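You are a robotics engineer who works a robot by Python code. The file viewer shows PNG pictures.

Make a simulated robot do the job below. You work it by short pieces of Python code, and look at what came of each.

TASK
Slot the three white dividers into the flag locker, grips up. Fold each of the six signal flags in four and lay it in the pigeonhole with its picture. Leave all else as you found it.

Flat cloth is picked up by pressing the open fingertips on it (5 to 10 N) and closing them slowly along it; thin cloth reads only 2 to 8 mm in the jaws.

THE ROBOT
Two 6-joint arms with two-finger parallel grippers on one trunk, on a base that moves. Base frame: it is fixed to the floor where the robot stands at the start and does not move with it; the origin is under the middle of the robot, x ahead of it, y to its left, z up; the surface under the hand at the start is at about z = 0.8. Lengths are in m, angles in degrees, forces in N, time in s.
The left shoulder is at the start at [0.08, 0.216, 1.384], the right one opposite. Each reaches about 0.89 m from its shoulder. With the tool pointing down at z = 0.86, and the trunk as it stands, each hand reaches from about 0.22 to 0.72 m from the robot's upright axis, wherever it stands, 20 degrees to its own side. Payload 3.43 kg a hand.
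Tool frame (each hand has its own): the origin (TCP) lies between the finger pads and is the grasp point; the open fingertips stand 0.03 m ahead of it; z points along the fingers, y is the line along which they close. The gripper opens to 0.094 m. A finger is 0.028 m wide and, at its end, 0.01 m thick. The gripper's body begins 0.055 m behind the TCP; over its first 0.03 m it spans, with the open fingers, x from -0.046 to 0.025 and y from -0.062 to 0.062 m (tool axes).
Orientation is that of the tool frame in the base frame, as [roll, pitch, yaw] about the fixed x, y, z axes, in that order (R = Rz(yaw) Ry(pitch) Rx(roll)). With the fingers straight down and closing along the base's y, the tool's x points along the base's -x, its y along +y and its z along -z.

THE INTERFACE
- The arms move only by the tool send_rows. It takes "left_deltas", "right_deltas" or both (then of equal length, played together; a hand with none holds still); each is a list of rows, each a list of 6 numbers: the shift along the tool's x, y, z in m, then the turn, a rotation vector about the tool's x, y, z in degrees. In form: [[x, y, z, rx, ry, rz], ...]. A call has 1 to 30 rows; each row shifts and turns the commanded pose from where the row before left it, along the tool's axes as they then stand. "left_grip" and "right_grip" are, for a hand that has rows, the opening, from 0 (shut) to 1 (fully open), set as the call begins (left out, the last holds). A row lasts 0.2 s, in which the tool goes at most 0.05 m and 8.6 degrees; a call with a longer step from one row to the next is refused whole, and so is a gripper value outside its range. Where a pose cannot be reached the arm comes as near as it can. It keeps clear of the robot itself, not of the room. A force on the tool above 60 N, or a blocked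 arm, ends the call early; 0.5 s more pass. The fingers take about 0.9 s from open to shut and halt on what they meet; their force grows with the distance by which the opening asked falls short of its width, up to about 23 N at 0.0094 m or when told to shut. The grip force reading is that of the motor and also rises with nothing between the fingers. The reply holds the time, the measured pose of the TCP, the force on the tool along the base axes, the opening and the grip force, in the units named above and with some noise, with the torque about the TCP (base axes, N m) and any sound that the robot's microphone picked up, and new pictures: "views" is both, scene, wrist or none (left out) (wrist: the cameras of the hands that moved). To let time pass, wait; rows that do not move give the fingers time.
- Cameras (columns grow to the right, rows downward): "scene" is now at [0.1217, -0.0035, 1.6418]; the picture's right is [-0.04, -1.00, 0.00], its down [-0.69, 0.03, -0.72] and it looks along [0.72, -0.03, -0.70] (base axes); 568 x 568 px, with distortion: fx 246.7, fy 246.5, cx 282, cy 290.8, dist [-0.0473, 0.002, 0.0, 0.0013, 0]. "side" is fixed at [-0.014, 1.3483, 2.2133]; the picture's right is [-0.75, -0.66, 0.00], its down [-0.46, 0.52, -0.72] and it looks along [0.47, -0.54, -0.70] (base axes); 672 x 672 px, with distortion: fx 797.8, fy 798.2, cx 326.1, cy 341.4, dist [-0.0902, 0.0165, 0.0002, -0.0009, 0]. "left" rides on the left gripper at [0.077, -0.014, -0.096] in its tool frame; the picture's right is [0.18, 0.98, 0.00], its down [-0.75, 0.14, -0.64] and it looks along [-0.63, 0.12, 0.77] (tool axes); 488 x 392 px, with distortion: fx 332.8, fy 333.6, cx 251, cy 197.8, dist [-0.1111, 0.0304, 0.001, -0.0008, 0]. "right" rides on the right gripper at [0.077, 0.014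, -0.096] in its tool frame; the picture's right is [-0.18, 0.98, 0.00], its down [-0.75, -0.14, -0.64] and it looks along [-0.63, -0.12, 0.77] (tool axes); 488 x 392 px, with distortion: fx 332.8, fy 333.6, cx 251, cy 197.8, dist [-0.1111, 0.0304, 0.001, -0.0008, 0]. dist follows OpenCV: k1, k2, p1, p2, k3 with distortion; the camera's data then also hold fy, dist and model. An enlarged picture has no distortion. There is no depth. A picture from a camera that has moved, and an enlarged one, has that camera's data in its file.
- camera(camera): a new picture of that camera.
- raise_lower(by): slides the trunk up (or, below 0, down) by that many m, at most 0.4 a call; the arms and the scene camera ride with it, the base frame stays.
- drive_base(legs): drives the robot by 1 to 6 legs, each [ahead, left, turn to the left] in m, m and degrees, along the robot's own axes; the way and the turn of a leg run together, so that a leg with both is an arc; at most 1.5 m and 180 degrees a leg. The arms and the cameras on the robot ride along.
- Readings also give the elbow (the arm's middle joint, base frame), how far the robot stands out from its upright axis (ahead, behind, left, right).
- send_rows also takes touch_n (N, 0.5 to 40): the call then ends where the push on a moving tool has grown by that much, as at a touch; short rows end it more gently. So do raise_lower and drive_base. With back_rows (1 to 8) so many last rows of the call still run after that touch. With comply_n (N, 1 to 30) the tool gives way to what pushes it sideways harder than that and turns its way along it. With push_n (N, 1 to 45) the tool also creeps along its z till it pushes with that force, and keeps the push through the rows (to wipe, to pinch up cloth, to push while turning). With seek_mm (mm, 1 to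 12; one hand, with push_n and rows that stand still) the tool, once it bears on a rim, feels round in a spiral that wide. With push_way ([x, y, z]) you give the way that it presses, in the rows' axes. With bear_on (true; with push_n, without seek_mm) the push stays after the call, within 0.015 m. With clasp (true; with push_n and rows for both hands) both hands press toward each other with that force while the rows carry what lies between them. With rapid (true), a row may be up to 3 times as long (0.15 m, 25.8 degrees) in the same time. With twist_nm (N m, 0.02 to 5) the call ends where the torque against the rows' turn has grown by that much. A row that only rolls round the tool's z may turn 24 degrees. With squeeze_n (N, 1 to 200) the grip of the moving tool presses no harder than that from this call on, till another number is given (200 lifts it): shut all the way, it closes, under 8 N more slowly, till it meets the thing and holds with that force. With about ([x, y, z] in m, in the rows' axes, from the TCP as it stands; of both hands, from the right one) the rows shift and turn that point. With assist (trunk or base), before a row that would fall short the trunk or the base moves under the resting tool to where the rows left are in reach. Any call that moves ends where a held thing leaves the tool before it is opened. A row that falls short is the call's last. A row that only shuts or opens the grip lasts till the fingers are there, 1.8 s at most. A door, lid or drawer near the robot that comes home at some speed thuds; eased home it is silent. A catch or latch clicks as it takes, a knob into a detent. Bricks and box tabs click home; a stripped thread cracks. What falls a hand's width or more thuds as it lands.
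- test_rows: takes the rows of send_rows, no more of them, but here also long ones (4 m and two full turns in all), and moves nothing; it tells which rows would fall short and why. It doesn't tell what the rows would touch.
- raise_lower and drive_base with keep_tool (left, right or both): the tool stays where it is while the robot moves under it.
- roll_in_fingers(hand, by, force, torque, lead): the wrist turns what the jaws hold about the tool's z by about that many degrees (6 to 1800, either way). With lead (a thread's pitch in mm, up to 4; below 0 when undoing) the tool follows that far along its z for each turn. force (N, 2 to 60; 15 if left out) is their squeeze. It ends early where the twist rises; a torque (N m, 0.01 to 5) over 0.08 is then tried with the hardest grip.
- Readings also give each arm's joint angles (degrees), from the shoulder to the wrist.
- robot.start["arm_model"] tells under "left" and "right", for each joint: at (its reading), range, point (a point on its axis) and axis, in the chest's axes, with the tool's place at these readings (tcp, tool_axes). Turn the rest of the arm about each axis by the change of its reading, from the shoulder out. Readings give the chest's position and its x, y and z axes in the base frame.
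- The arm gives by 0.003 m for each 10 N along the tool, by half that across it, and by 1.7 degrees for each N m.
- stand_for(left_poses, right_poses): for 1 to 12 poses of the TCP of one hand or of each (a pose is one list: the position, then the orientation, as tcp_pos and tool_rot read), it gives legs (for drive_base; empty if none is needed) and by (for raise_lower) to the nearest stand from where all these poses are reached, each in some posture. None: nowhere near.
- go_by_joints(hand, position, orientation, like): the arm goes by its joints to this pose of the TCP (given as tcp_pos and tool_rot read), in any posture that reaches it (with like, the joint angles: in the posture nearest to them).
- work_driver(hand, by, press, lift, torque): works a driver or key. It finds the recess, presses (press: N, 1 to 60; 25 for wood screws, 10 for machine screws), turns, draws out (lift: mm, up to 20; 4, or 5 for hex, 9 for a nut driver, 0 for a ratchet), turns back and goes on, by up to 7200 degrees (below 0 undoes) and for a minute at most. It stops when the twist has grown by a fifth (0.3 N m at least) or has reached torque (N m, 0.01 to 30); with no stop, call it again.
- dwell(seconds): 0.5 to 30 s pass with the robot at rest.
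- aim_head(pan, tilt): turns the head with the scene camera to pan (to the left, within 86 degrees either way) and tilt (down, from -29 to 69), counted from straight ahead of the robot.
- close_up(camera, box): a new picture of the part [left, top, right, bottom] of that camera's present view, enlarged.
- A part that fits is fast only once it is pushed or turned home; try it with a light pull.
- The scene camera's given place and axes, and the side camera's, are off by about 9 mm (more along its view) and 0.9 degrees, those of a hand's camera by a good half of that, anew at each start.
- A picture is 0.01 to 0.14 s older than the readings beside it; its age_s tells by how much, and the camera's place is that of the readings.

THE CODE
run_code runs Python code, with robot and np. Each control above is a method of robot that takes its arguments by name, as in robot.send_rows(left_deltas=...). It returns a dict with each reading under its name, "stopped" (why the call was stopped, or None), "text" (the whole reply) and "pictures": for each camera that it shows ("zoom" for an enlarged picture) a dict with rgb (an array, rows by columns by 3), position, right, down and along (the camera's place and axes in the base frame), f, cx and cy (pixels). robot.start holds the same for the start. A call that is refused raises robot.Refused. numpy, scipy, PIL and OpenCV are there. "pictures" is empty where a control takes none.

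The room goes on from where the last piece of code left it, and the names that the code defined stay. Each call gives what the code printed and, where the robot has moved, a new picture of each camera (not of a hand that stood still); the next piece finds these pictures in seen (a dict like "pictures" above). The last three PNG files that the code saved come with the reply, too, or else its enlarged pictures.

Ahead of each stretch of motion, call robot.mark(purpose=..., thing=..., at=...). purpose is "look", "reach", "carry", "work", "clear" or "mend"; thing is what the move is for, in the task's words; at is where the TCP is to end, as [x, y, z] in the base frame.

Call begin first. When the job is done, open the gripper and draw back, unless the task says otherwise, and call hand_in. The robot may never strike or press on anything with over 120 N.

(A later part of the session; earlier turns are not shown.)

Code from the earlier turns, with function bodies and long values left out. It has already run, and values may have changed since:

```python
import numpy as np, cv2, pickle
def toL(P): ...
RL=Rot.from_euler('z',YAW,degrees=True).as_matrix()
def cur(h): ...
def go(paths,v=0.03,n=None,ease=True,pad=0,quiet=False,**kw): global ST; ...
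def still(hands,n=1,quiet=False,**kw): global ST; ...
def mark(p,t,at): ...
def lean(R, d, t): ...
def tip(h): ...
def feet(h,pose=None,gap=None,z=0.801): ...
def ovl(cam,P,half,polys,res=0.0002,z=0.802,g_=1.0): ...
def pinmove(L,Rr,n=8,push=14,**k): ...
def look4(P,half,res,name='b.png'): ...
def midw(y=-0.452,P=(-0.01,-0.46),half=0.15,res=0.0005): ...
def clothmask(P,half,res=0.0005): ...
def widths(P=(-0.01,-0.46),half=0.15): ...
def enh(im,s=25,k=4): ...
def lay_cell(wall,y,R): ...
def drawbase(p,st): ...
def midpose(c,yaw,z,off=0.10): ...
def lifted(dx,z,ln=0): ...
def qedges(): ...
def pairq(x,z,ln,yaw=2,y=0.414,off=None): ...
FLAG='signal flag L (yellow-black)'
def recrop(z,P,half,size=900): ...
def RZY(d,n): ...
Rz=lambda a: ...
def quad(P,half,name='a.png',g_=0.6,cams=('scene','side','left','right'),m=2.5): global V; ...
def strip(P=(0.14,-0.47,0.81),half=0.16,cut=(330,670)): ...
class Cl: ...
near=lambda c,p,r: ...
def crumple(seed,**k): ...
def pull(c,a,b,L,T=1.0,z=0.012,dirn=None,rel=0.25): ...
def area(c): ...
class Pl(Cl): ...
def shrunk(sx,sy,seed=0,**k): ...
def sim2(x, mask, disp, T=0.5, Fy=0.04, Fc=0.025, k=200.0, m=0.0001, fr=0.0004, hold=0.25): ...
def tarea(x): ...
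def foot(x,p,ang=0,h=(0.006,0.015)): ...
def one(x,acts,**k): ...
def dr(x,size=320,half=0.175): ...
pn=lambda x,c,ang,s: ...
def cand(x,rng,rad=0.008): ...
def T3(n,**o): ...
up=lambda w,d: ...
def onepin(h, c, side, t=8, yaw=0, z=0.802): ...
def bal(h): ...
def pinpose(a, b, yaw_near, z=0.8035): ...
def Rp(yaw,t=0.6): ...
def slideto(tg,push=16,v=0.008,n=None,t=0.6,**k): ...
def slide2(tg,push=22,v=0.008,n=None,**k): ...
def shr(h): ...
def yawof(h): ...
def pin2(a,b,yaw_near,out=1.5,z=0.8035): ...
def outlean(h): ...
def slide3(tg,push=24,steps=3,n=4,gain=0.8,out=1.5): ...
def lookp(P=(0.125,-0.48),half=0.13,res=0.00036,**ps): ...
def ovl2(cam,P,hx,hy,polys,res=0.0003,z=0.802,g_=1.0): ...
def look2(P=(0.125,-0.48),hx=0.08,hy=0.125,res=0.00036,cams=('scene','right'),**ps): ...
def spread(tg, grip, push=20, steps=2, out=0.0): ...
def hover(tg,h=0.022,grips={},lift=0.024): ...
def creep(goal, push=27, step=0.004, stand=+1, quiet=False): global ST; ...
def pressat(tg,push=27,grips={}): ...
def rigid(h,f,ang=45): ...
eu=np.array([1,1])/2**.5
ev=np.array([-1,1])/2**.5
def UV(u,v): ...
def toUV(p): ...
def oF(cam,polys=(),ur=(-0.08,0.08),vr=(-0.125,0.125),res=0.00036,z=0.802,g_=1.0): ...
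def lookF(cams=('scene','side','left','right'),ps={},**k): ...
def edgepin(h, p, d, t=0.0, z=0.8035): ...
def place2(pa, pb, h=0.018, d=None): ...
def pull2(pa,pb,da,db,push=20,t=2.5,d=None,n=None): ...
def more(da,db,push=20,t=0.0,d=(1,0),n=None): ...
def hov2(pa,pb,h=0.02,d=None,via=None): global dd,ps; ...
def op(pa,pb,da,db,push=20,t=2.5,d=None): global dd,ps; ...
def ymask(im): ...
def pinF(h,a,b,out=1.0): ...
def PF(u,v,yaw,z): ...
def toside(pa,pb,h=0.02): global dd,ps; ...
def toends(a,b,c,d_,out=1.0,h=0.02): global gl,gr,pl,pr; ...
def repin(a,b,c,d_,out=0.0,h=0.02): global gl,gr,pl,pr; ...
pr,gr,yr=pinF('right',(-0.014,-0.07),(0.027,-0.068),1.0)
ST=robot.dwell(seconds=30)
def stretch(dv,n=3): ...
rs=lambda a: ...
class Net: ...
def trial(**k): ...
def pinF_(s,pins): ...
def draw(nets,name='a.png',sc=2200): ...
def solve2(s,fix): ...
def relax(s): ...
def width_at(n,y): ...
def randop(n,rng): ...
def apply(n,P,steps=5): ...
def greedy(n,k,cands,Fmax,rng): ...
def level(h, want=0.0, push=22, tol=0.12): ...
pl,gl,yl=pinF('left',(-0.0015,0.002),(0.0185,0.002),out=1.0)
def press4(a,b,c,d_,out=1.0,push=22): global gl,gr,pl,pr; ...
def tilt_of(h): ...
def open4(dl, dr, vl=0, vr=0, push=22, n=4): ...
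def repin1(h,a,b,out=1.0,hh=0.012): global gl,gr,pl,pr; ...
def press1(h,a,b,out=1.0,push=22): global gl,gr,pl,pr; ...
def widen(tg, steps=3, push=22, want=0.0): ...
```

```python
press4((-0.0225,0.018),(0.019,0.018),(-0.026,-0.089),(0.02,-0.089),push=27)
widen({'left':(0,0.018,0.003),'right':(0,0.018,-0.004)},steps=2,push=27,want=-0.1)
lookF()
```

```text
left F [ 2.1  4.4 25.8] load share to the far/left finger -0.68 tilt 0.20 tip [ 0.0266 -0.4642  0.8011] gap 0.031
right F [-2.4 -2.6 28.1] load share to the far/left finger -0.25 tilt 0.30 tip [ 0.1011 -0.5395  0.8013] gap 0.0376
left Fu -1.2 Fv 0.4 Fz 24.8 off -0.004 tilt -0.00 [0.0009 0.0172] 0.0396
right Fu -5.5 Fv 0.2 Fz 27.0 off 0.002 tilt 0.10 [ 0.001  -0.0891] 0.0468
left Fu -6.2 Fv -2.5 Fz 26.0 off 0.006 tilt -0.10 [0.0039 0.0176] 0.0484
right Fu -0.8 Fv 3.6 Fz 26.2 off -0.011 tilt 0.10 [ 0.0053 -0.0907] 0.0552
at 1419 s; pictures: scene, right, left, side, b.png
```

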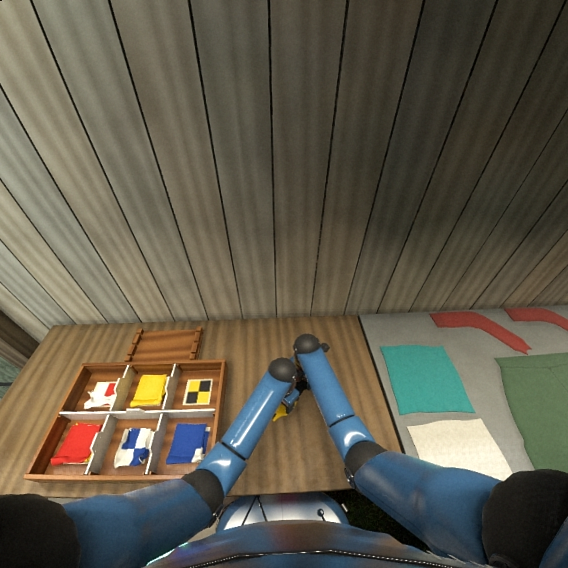

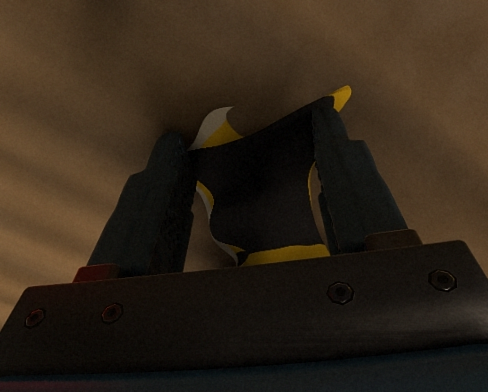

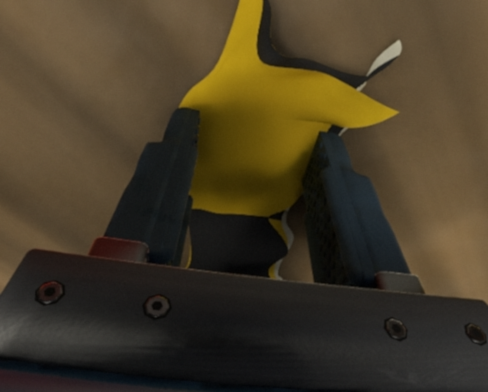

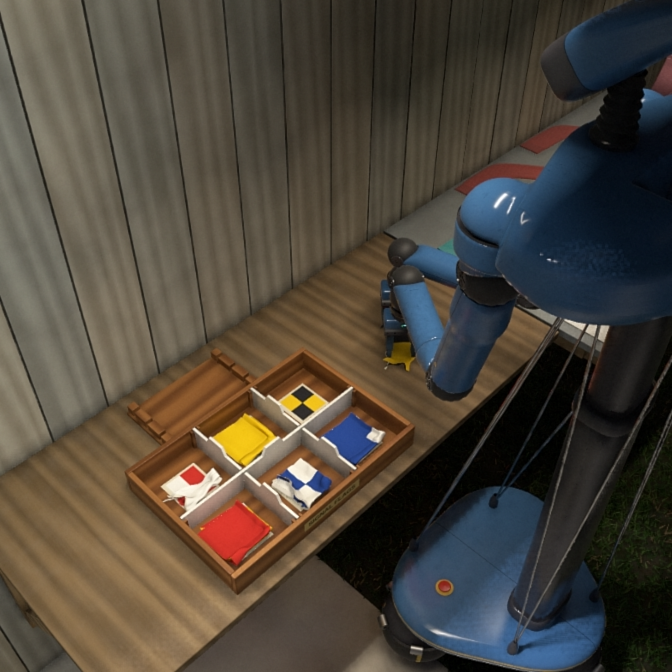

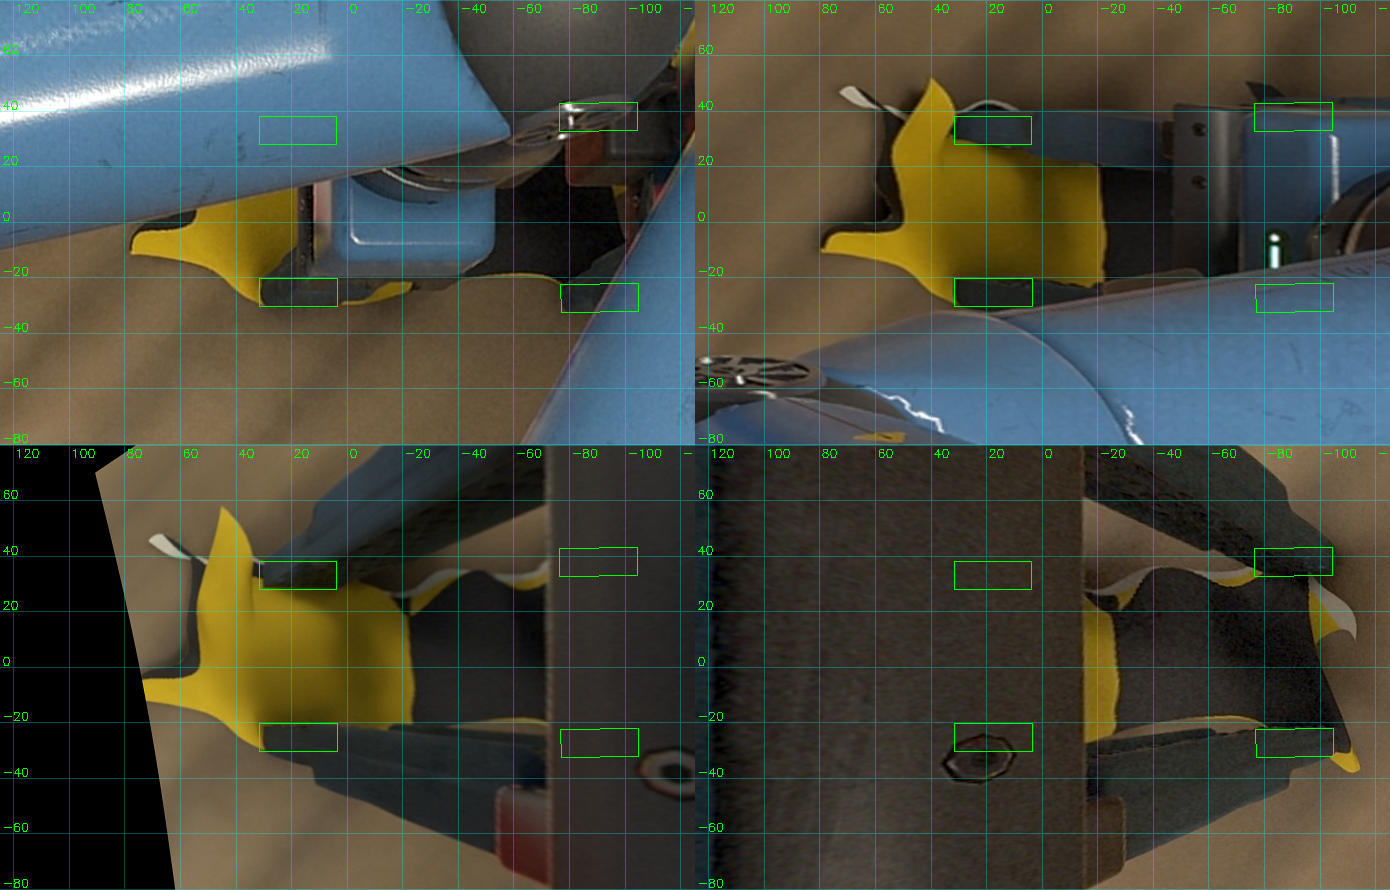

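```python
widen({'left':(0.010,0,0.009),'right':(0.008,0,-0.009)},steps=2,push=27,want=0.0)
lookF()
```

```text
left Fu -0.1 Fv -10.1 Fz 26.9 off -0.003 tilt -0.00 [0.0048 0.0196] 0.0532
right Fu 0.6 Fv 8.0 Fz 27.2 off -0.004 tilt 0.10 [ 0.0062 -0.0946] 0.0586
left Fu 3.6 Fv -12.6 Fz 25.7 off -0.005 tilt -0.00 [0.0038 0.0234] 0.0576
right Fu 2.9 Fv 11.3 Fz 27.4 off -0.014 tilt 0.10 [ 0.0053 -0.098 ] 0.0628
at 1421 s; pictures: scene, right, left, side, b.png
```

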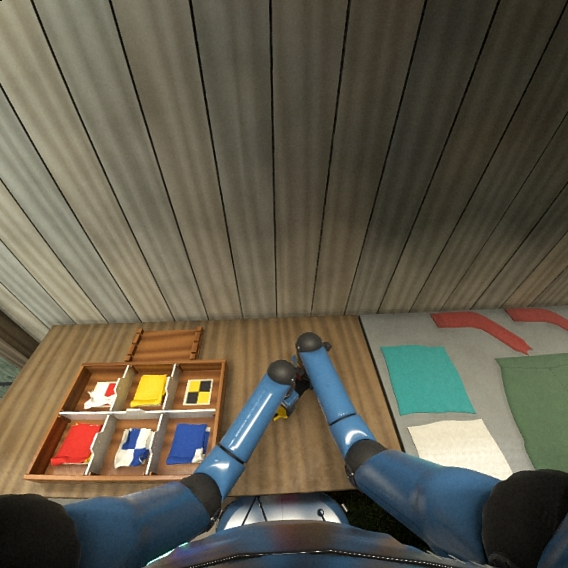

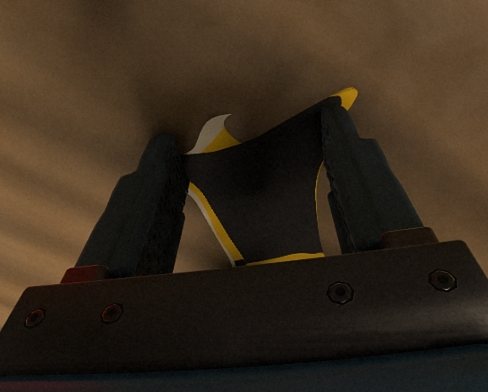

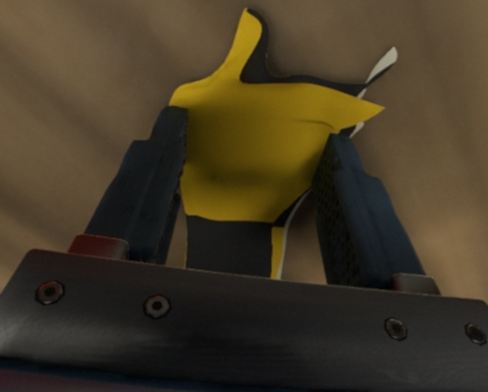

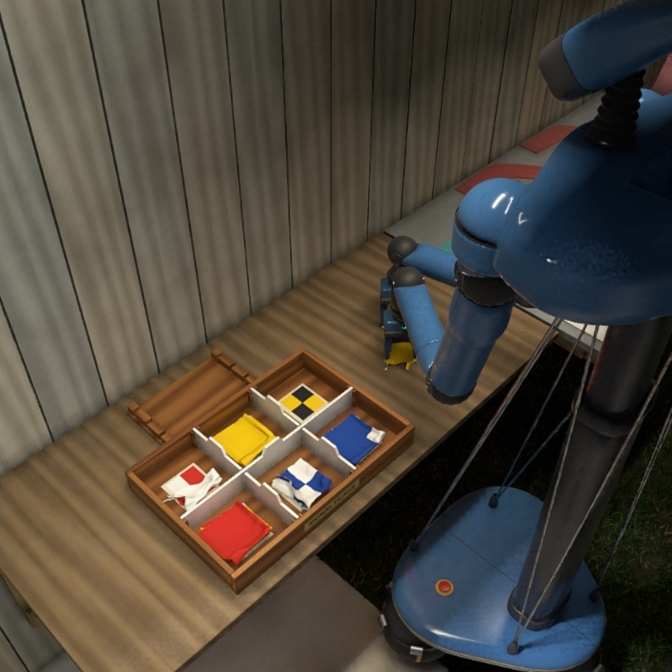

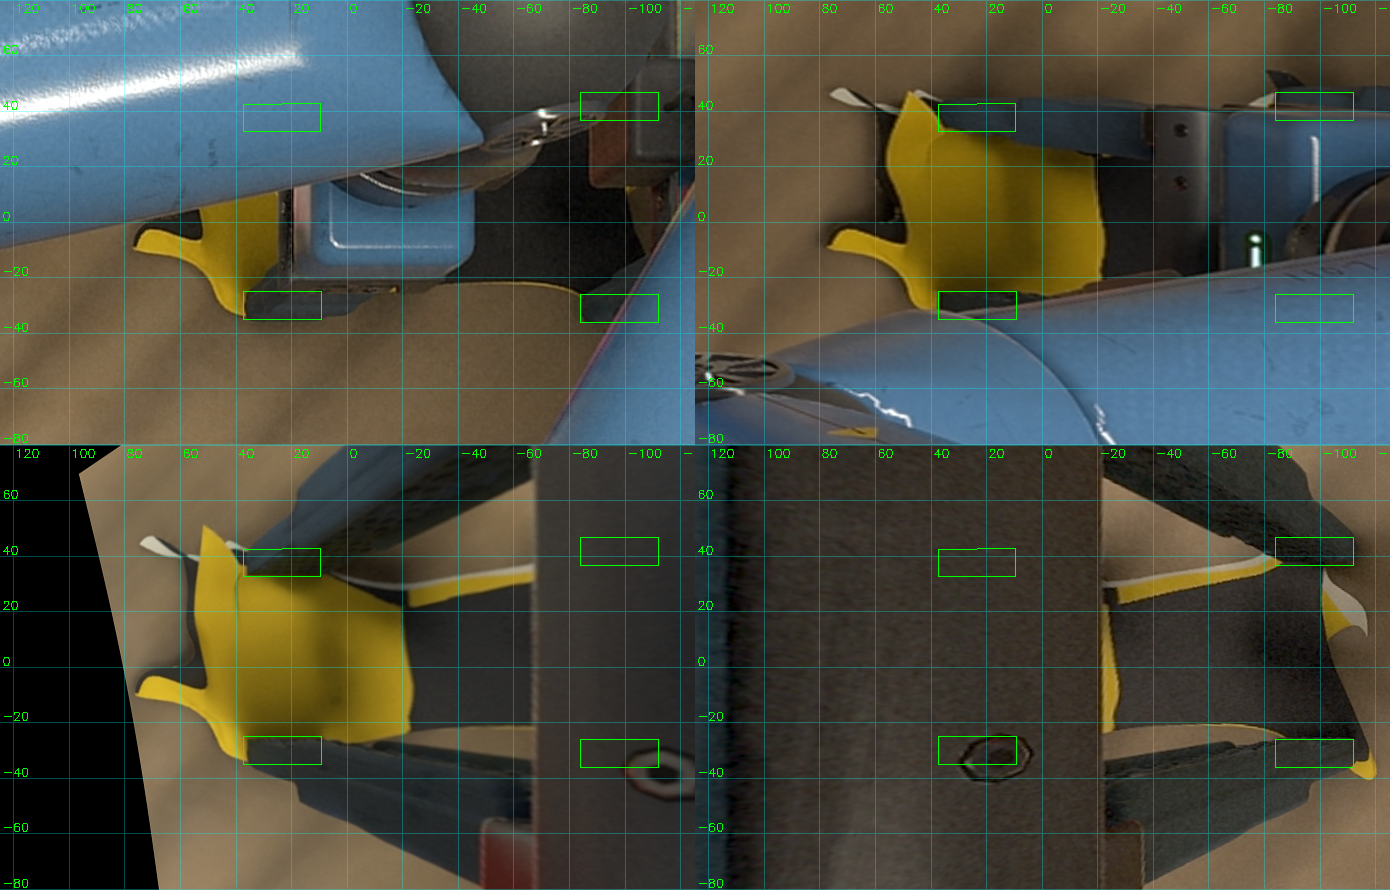

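```python
def edges(n,axis,st,hw=0.014):
    o=1-axis; m=abs(n.P[:,o]-st)<=hw
    return (n.P[m,axis].min(),n.P[m,axis].max()) if m.any() else None
def band(n,axis,st,tgt,mv=0.0,inset=0.002):
    e=edges(n,axis,st)
    if e is None: return None
    c=(n.P[:,axis].min()+n.P[:,axis].max())/2; P=[]
    for s,x in((-1,e[0]+inset),(1,e[1]-inset)):
        pos=np.zeros(2); pos[axis]=x; pos[1-axis]=st; d=np.zeros(2); d[axis]=s*max(0,tgt/2-s*(x-c)); d[1-axis]=mv
        P.append((pos,0 if axis==0 else np.pi/2,d))
    return P
def rop(n,rng,mins):
    ax=rng.integers(2); o=1-ax; lo,hi=n.P[:,o].min(),n.P[:,o].max(); w=np.ptp(n.P[:,ax]); tgt=min(0.104,w+rng.uniform(-0.015,0.045))
    if rng.random()<0.35:
        st=rng.uniform(lo+0.01,hi-0.01); return ('one%d'%ax,st-(lo+hi)/2,tgt),band(n,ax,st,tgt)
    sp=max(mins,hi-lo+rng.uniform(-0.04,0.01)); c=(lo+hi)/2; mv=rng.uniform(0,0.015)
    if sp>hi-lo+0.014: return None,None
    a=band(n,ax,c-sp/2,tgt,-mv); b=band(n,ax,c+sp/2,tgt,mv)
    return ('four%d'%ax,sp,tgt,mv),(None if a is None or b is None else a+b)
def gre(n,k,cands,Fmax,rng,mins):
    L=[]
    for s_ in range(k):
        best=None
        for c in range(cands):
            d,P=rop(n,rng,mins)
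            if P is None: continue
            m,F=apply(n,P)
            if m is None or F>Fmax: continue
            sc=m.area()+0.25*(((m.l0/m.L0)**2).mean())*123
            if best is None or sc>best[0]: best=(sc,m,d,F)
        n=best[1]; L.append(n); print(best[2][0],np.round(best[2][1:],3),'F %.0f area %.0f'%(best[3],n.area()),np.round(n.dims(),3))
    return L
import time; t0=time.time()
rng=np.random.default_rng(1); out=[]
for sx,sy in((0.42,0.97),(0.55,0.7)):
    n=Net(sx,sy,'alt',0.1,0.05,True,6,6,0.112,0.11); print('start',n.area())
    out+= [n]+gre(n,5,40,1e9,rng,0.105)
print(time.time()-t0); draw(out)
```

```text
start 50.19168
four0 [0.105 0.09  0.004] F 10 area 68 [0.105 0.054]
four0 [0.105 0.104 0.013] F 19 area 80 [0.105 0.066]
one0 [-0.01   0.104] F 7 area 88 [0.098 0.093]
four0 [0.113 0.104 0.014] F 21 area 92 [0.103 0.09 ]
four0 [0.105 0.104 0.015] F 26 area 97 [0.105 0.09 ]
start 47.431999999999995
one0 [0.024 0.088] F 8 area 50 [0.072 0.064]
one0 [-0.024  0.093] F 9 area 53 [0.066 0.067]
one1 [-0.018  0.091] F 5 area 56 [0.067 0.066]
one1 [0.001 0.104] F 11 area 58 [0.097 0.051]
four0 [0.105 0.104 0.014] F 133 area 78 [0.106 0.064]
10.23974323272705
at 1421 s; pictures: a.png
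```

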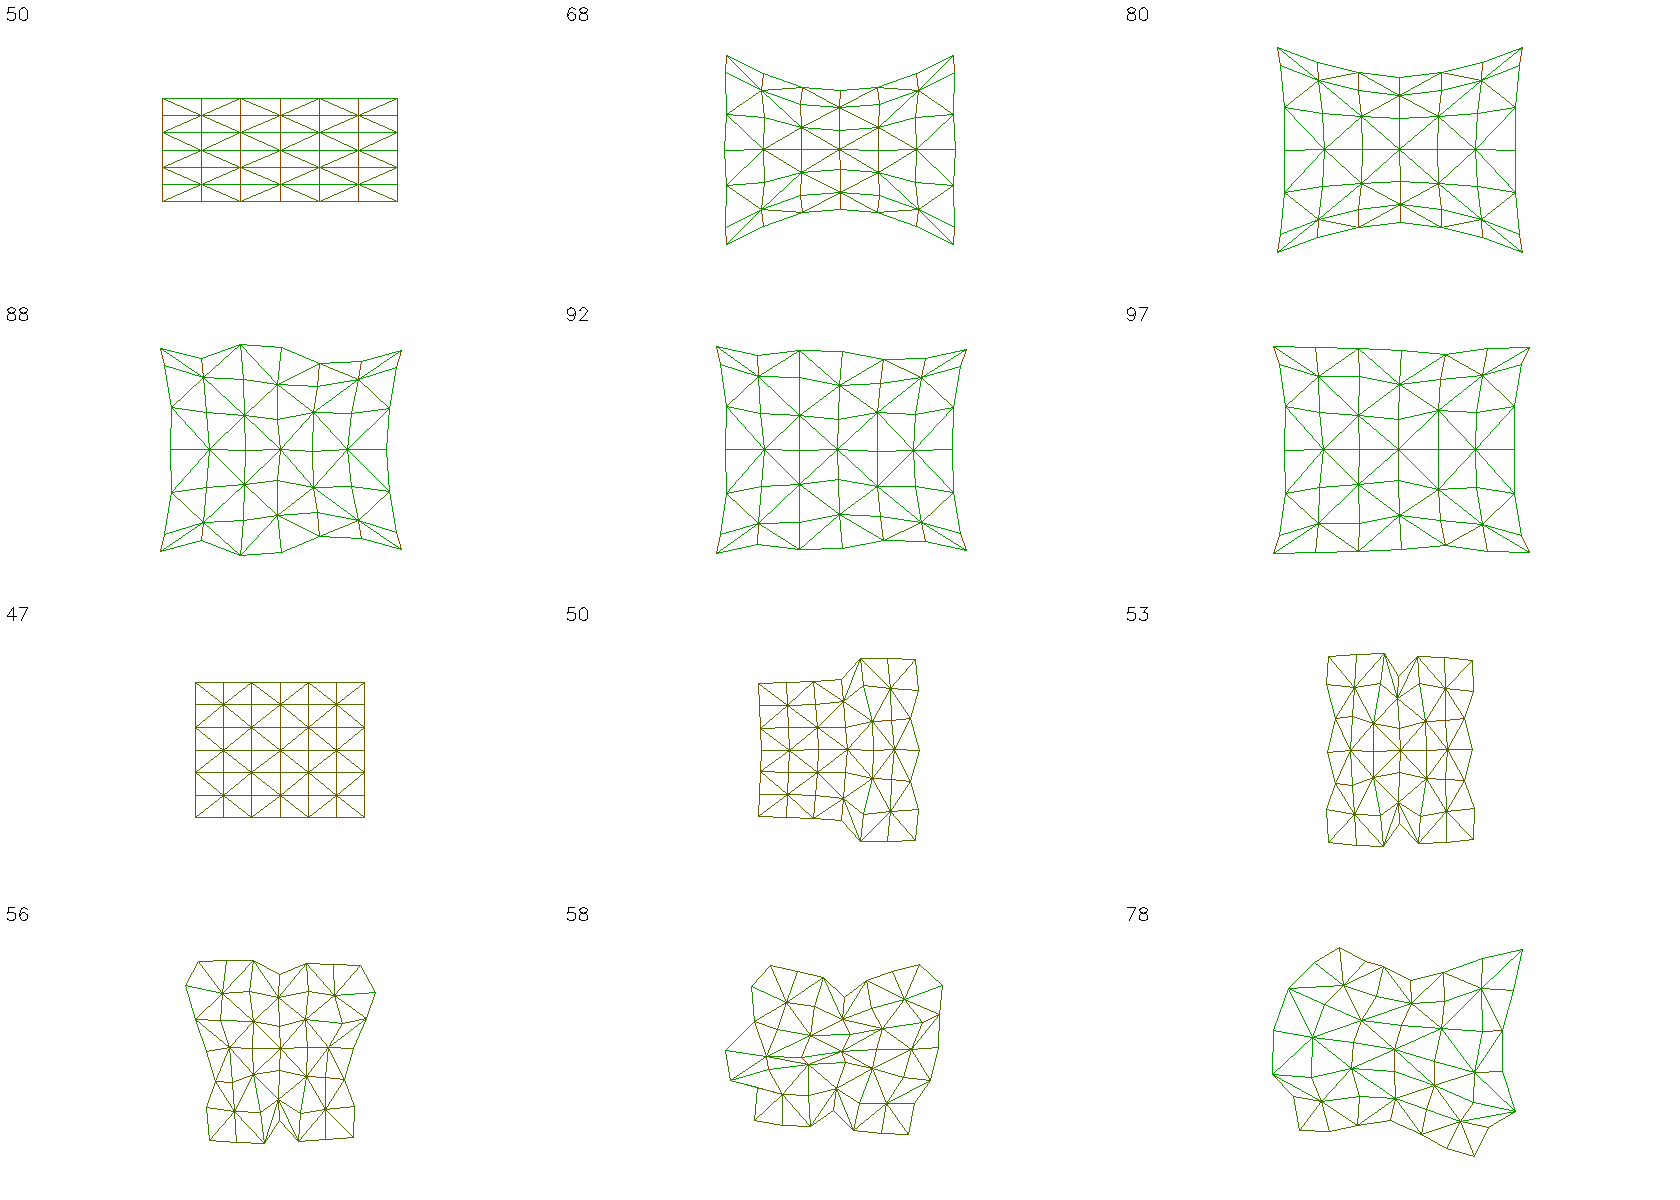

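```python
repin1('left',(-0.009,0.06),(0.042,0.06),hh=0.02)
lookF(ps={'left':pl})
```

```text
spacing 0.15744837515909488
at 1424 s; pictures: scene, left, side, b.png
```

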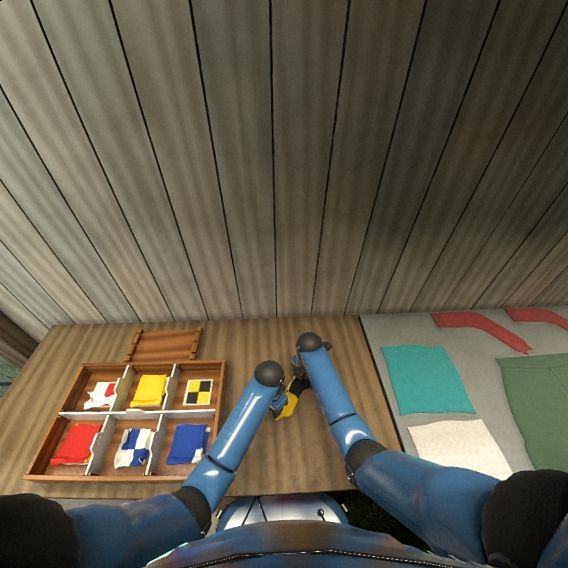

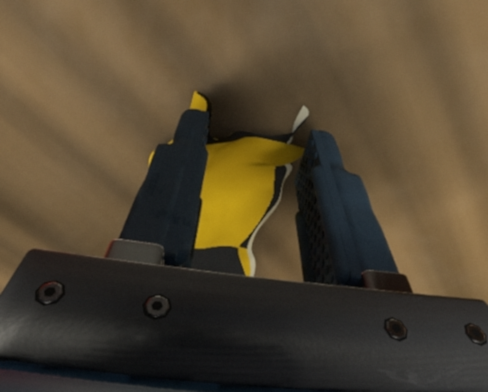

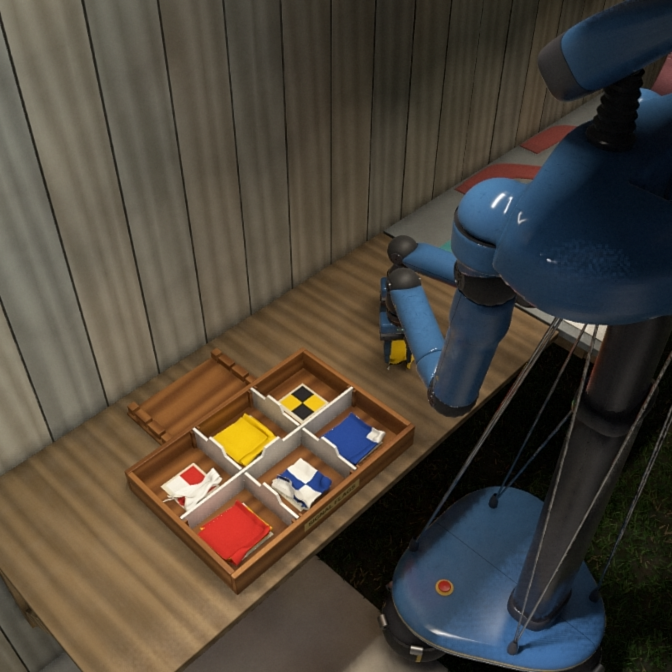

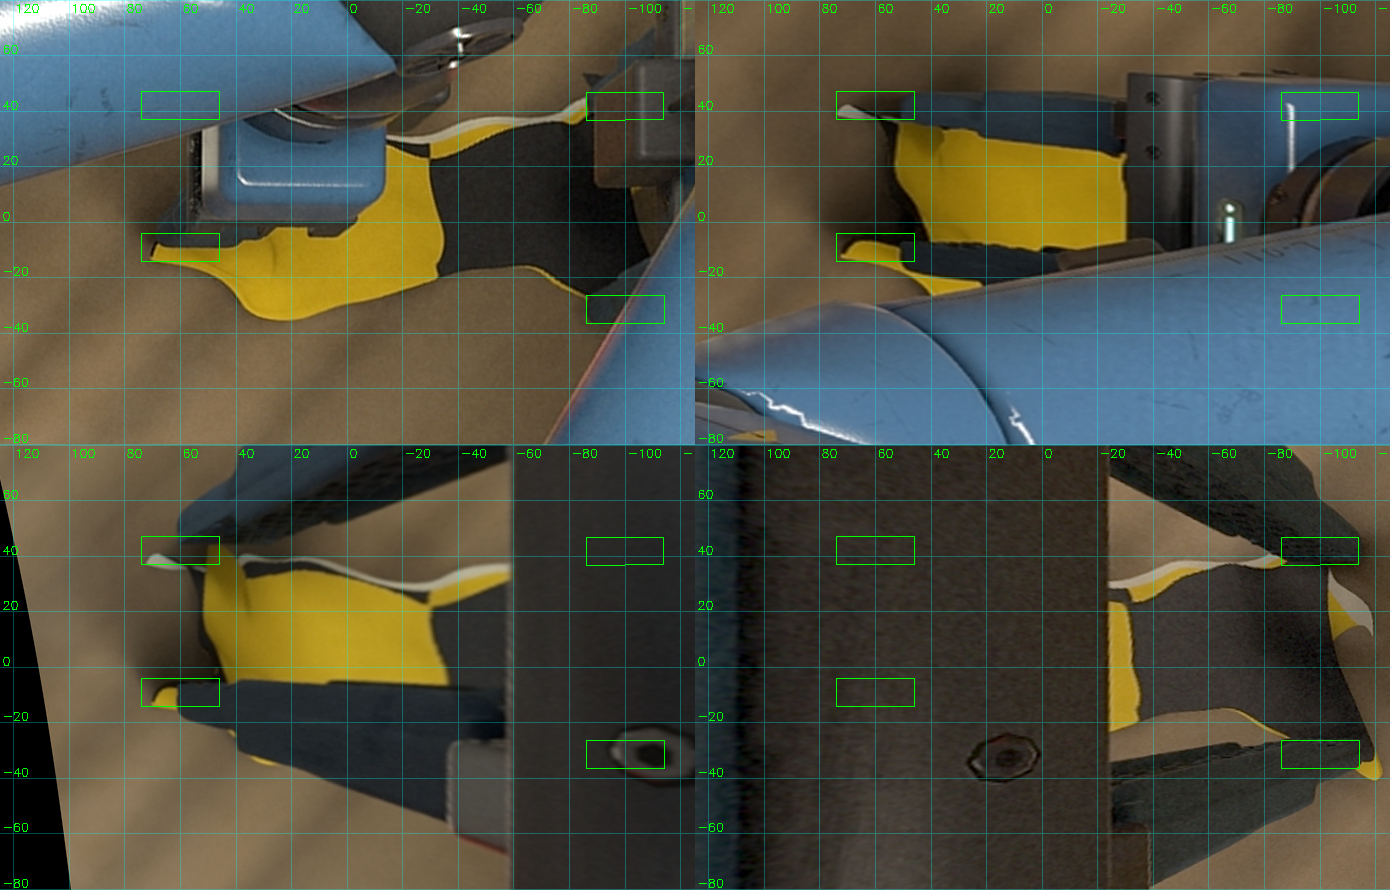

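```python
press1('left',(-0.012,0.053),(0.036,0.053),push=26)
widen({'left':(0.014,0.0,0.018)},steps=3,push=26)
lookF()
```

```text
left F [-6.   5.5 28.1] load share to the far/left finger -0.38 tilt 0.00 tip [ 0.011 -0.429  0.801] gap 0.0382
left Fu 6.0 Fv -4.3 Fz 23.7 off -0.025 tilt 0.10 [0.0118 0.053 ] 0.0432
left Fu 3.0 Fv -7.8 Fz 25.0 off 0.001 tilt 0.10 [0.0093 0.0578] 0.0472
left Fu 4.1 Fv -8.0 Fz 24.7 off -0.014 tilt 0.10 [0.0065 0.0635] 0.0518
at 1429 s; pictures: scene, left, side, b.png
```

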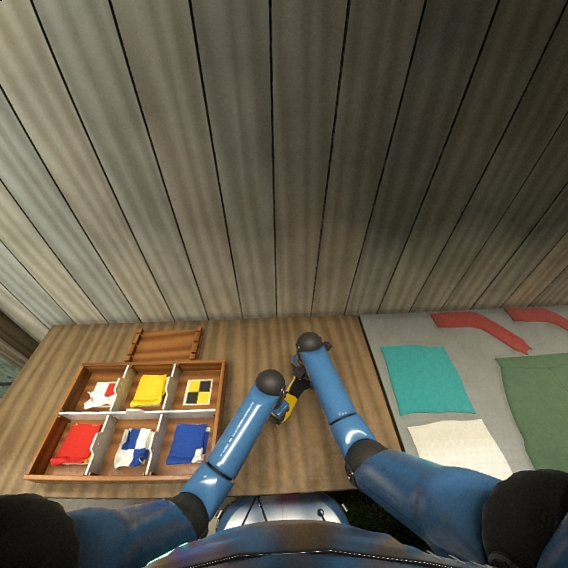

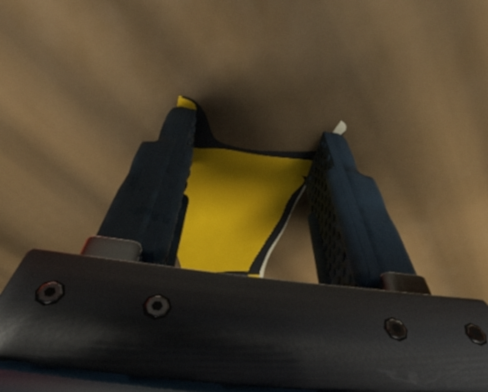

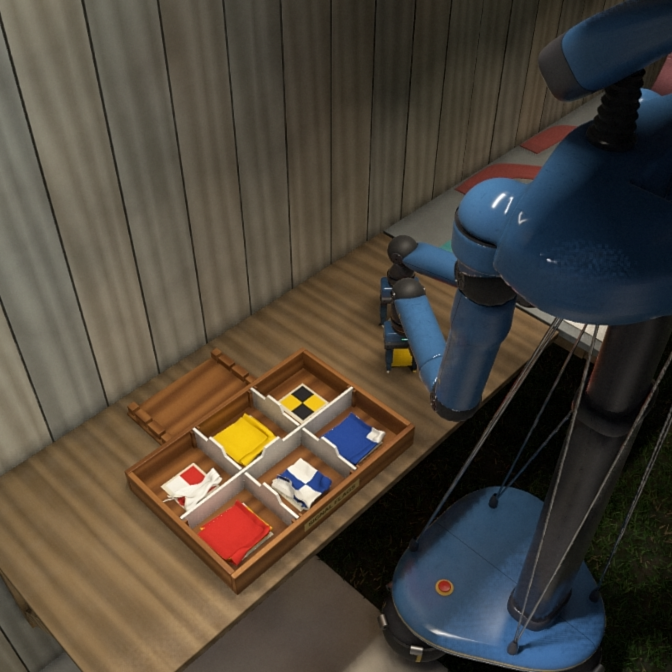

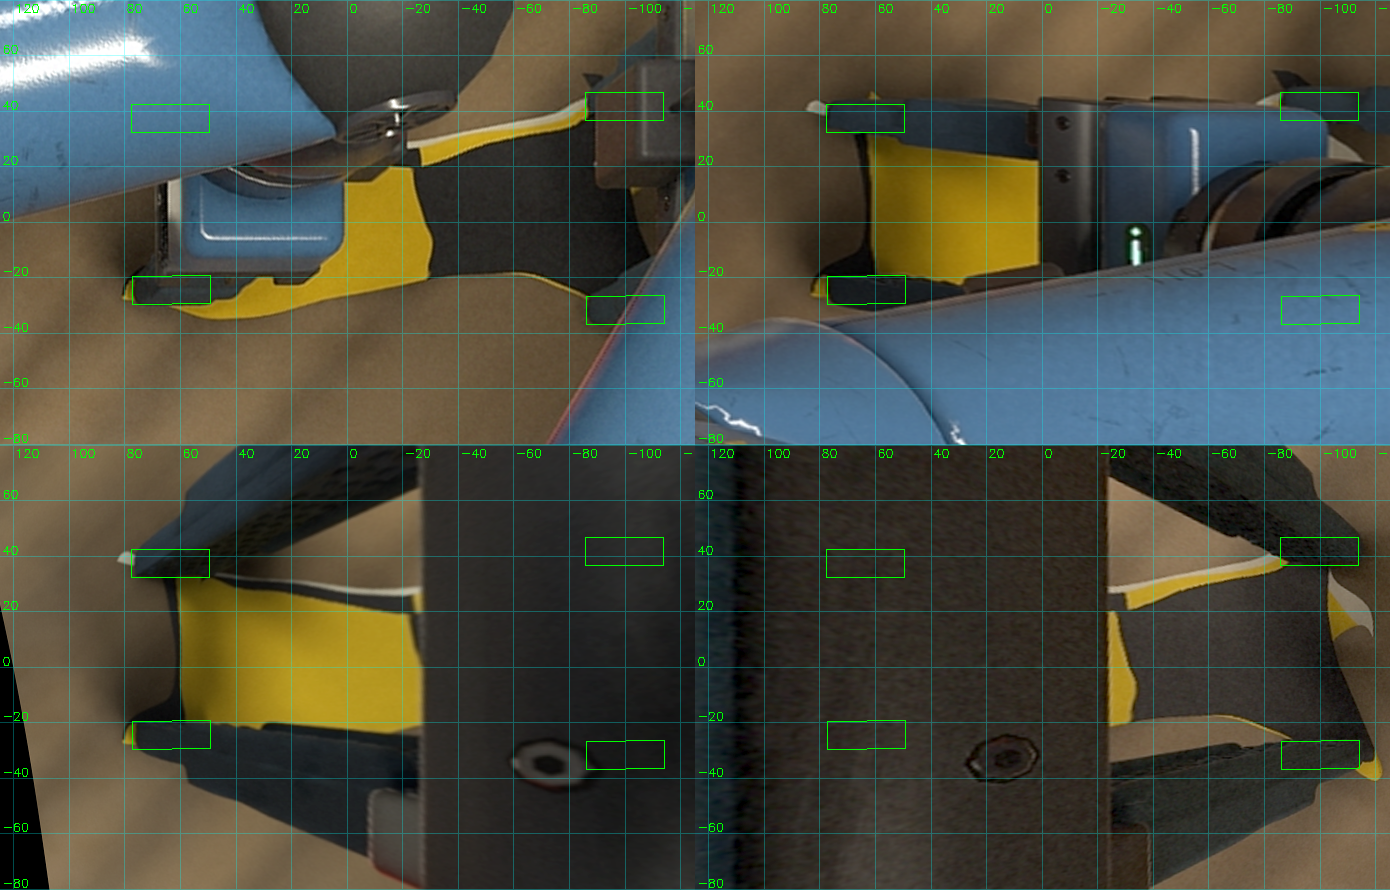

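```python
repin1('right',(-0.034,-0.108),(0.014,-0.112),hh=0.02)
lookF(ps={'right':pr},vr=(-0.15,0.1))
```

```text
spacing 0.17299152571331003
at 1432 s; pictures: scene, right, side, b.png
```

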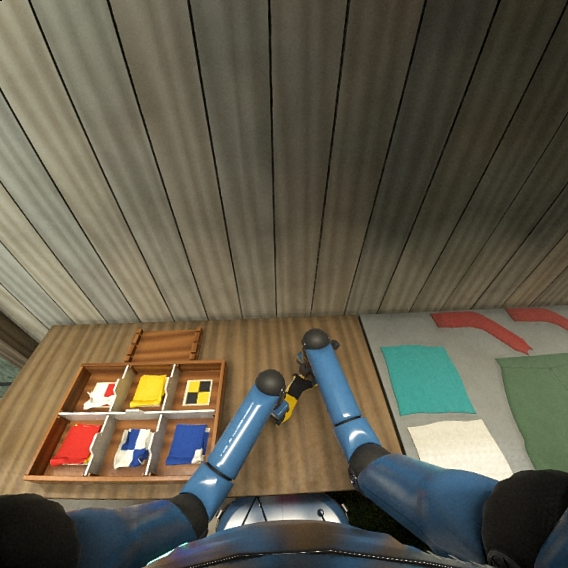

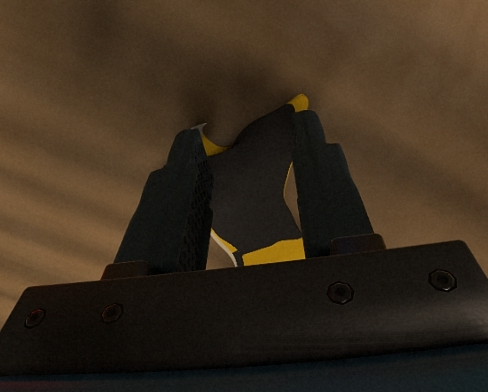

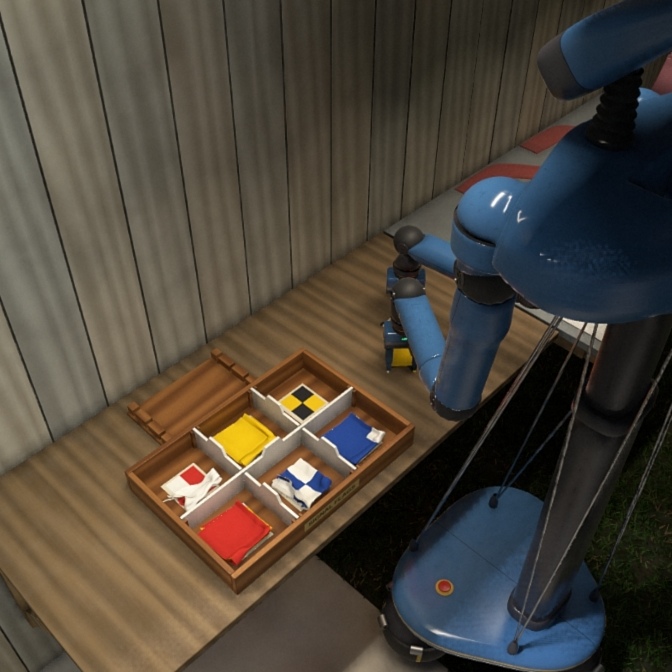

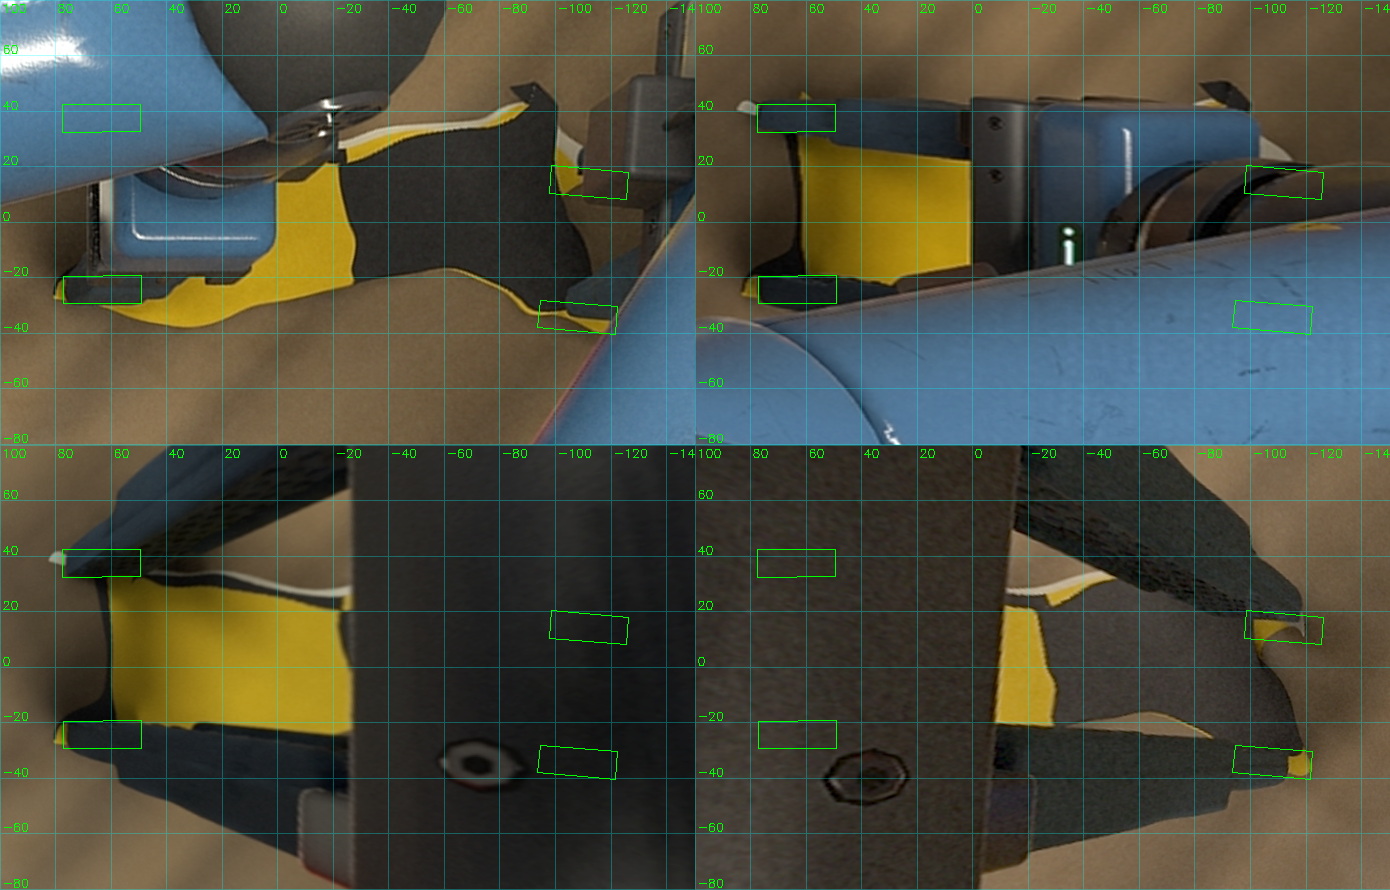

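```python
press1('right',(-0.031,-0.113),(0.018,-0.118),push=24)
widen({'right':(0.0,0.022,0.0)},steps=3,push=24,want=-0.5)
lookF(vr=(-0.15,0.1),cams=('scene','right'))
```

```text
right F [-1.5 -1.6 24.7] load share to the far/left finger -1.12 tilt -0.30 tip [ 0.118  -0.5605  0.8012] gap 0.0384
right Fu -3.1 Fv -0.3 Fz 25.5 off -0.027 tilt -0.30 [-0.002  -0.1159] 0.0466
right Fu -5.1 Fv -0.7 Fz 24.1 off -0.012 tilt -0.40 [ 0.0011 -0.1162] 0.0536
right Fu -2.8 Fv -1.4 Fz 23.5 off -0.009 tilt -0.30 [ 0.0058 -0.1164] 0.0616
at 1436 s; pictures: scene, right, side, b.png
```

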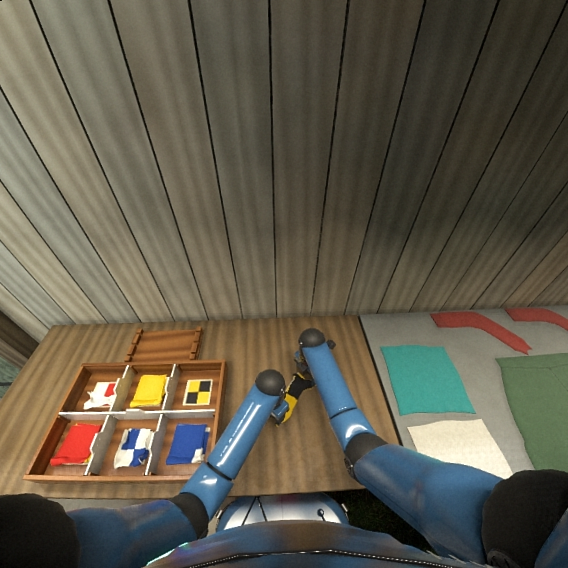

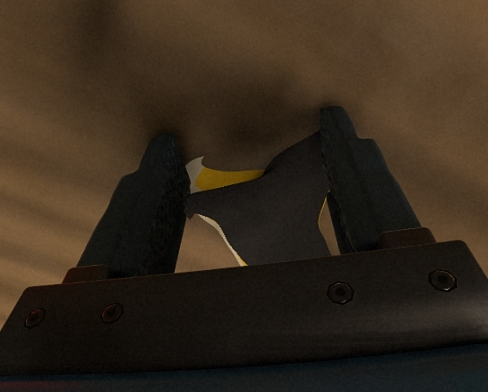

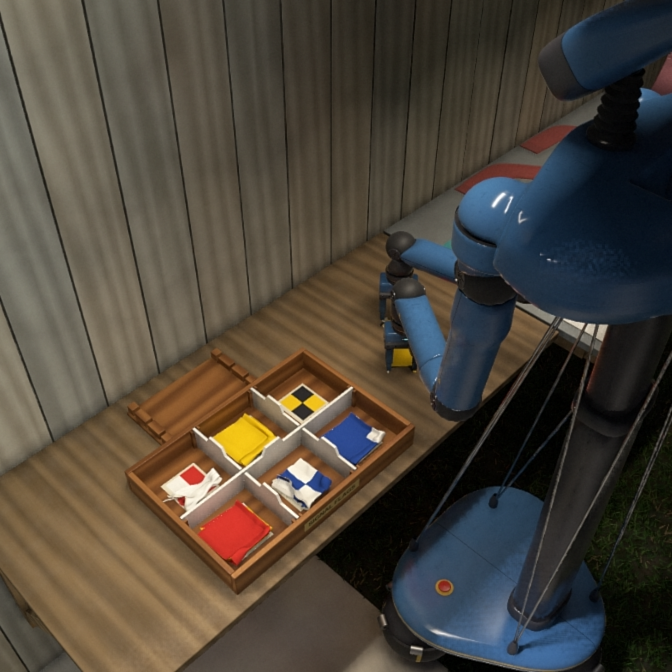

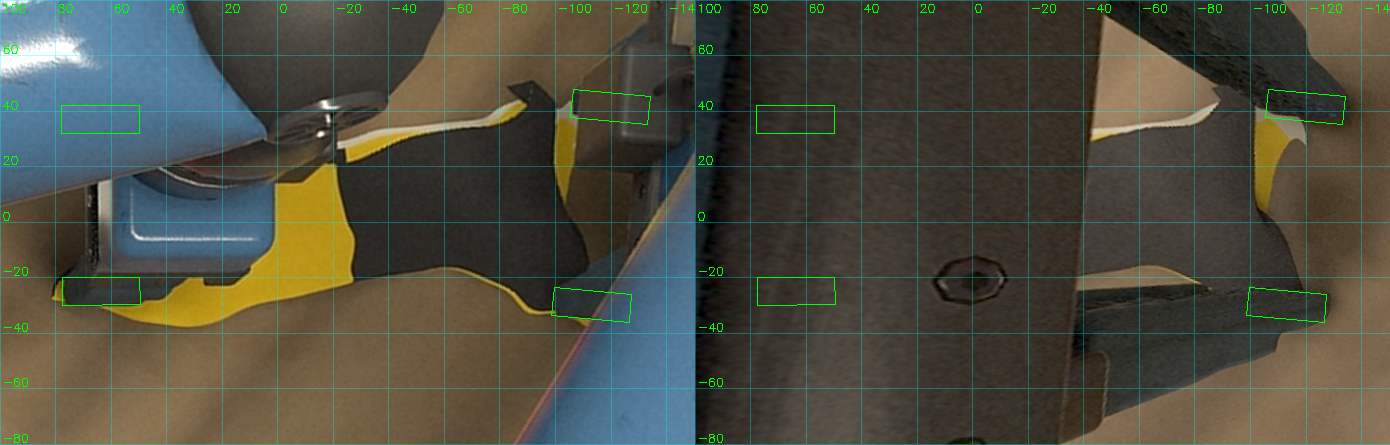

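```python
repin1('right',(-0.028,-0.104),(0.036,-0.101),hh=0.006)
press1('right',(-0.028,-0.104),(0.036,-0.101),push=26)
widen({'right':(0.0,0.0,-0.018),'left':(0.004,0,0.014)},steps=3,push=26,want=0.0)
lookF(vr=(-0.15,0.1))
```

```text
spacing 0.16573525186550325
right F [-6.1 -4.2 24.8] load share to the far/left finger 0.39 tilt 0.10 tip [ 0.115  -0.5448  0.8014] gap 0.0536
right Fu -2.7 Fv 7.5 Fz 27.4 off -0.006 tilt 0.10 [ 0.0053 -0.106 ] 0.0536
left Fu 3.0 Fv -11.4 Fz 26.8 off -0.019 tilt 0.10 [0.005  0.0677] 0.0532
right Fu 0.4 Fv 9.9 Fz 25.4 off -0.016 tilt 0.10 [ 0.0052 -0.1119] 0.0532
left Fu 1.9 Fv -10.3 Fz 25.1 off -0.009 tilt 0.10 [0.0043 0.072 ] 0.0536
right Fu -0.8 Fv 12.9 Fz 26.0 off -0.014 tilt 0.10 [ 0.0054 -0.1168] 0.0532
left Fu 2.0 Fv -13.1 Fz 24.7 off -0.009 tilt 0.10 [0.0038 0.0761] 0.0556
at 1444 s; pictures: scene, right, left, side, b.png
```

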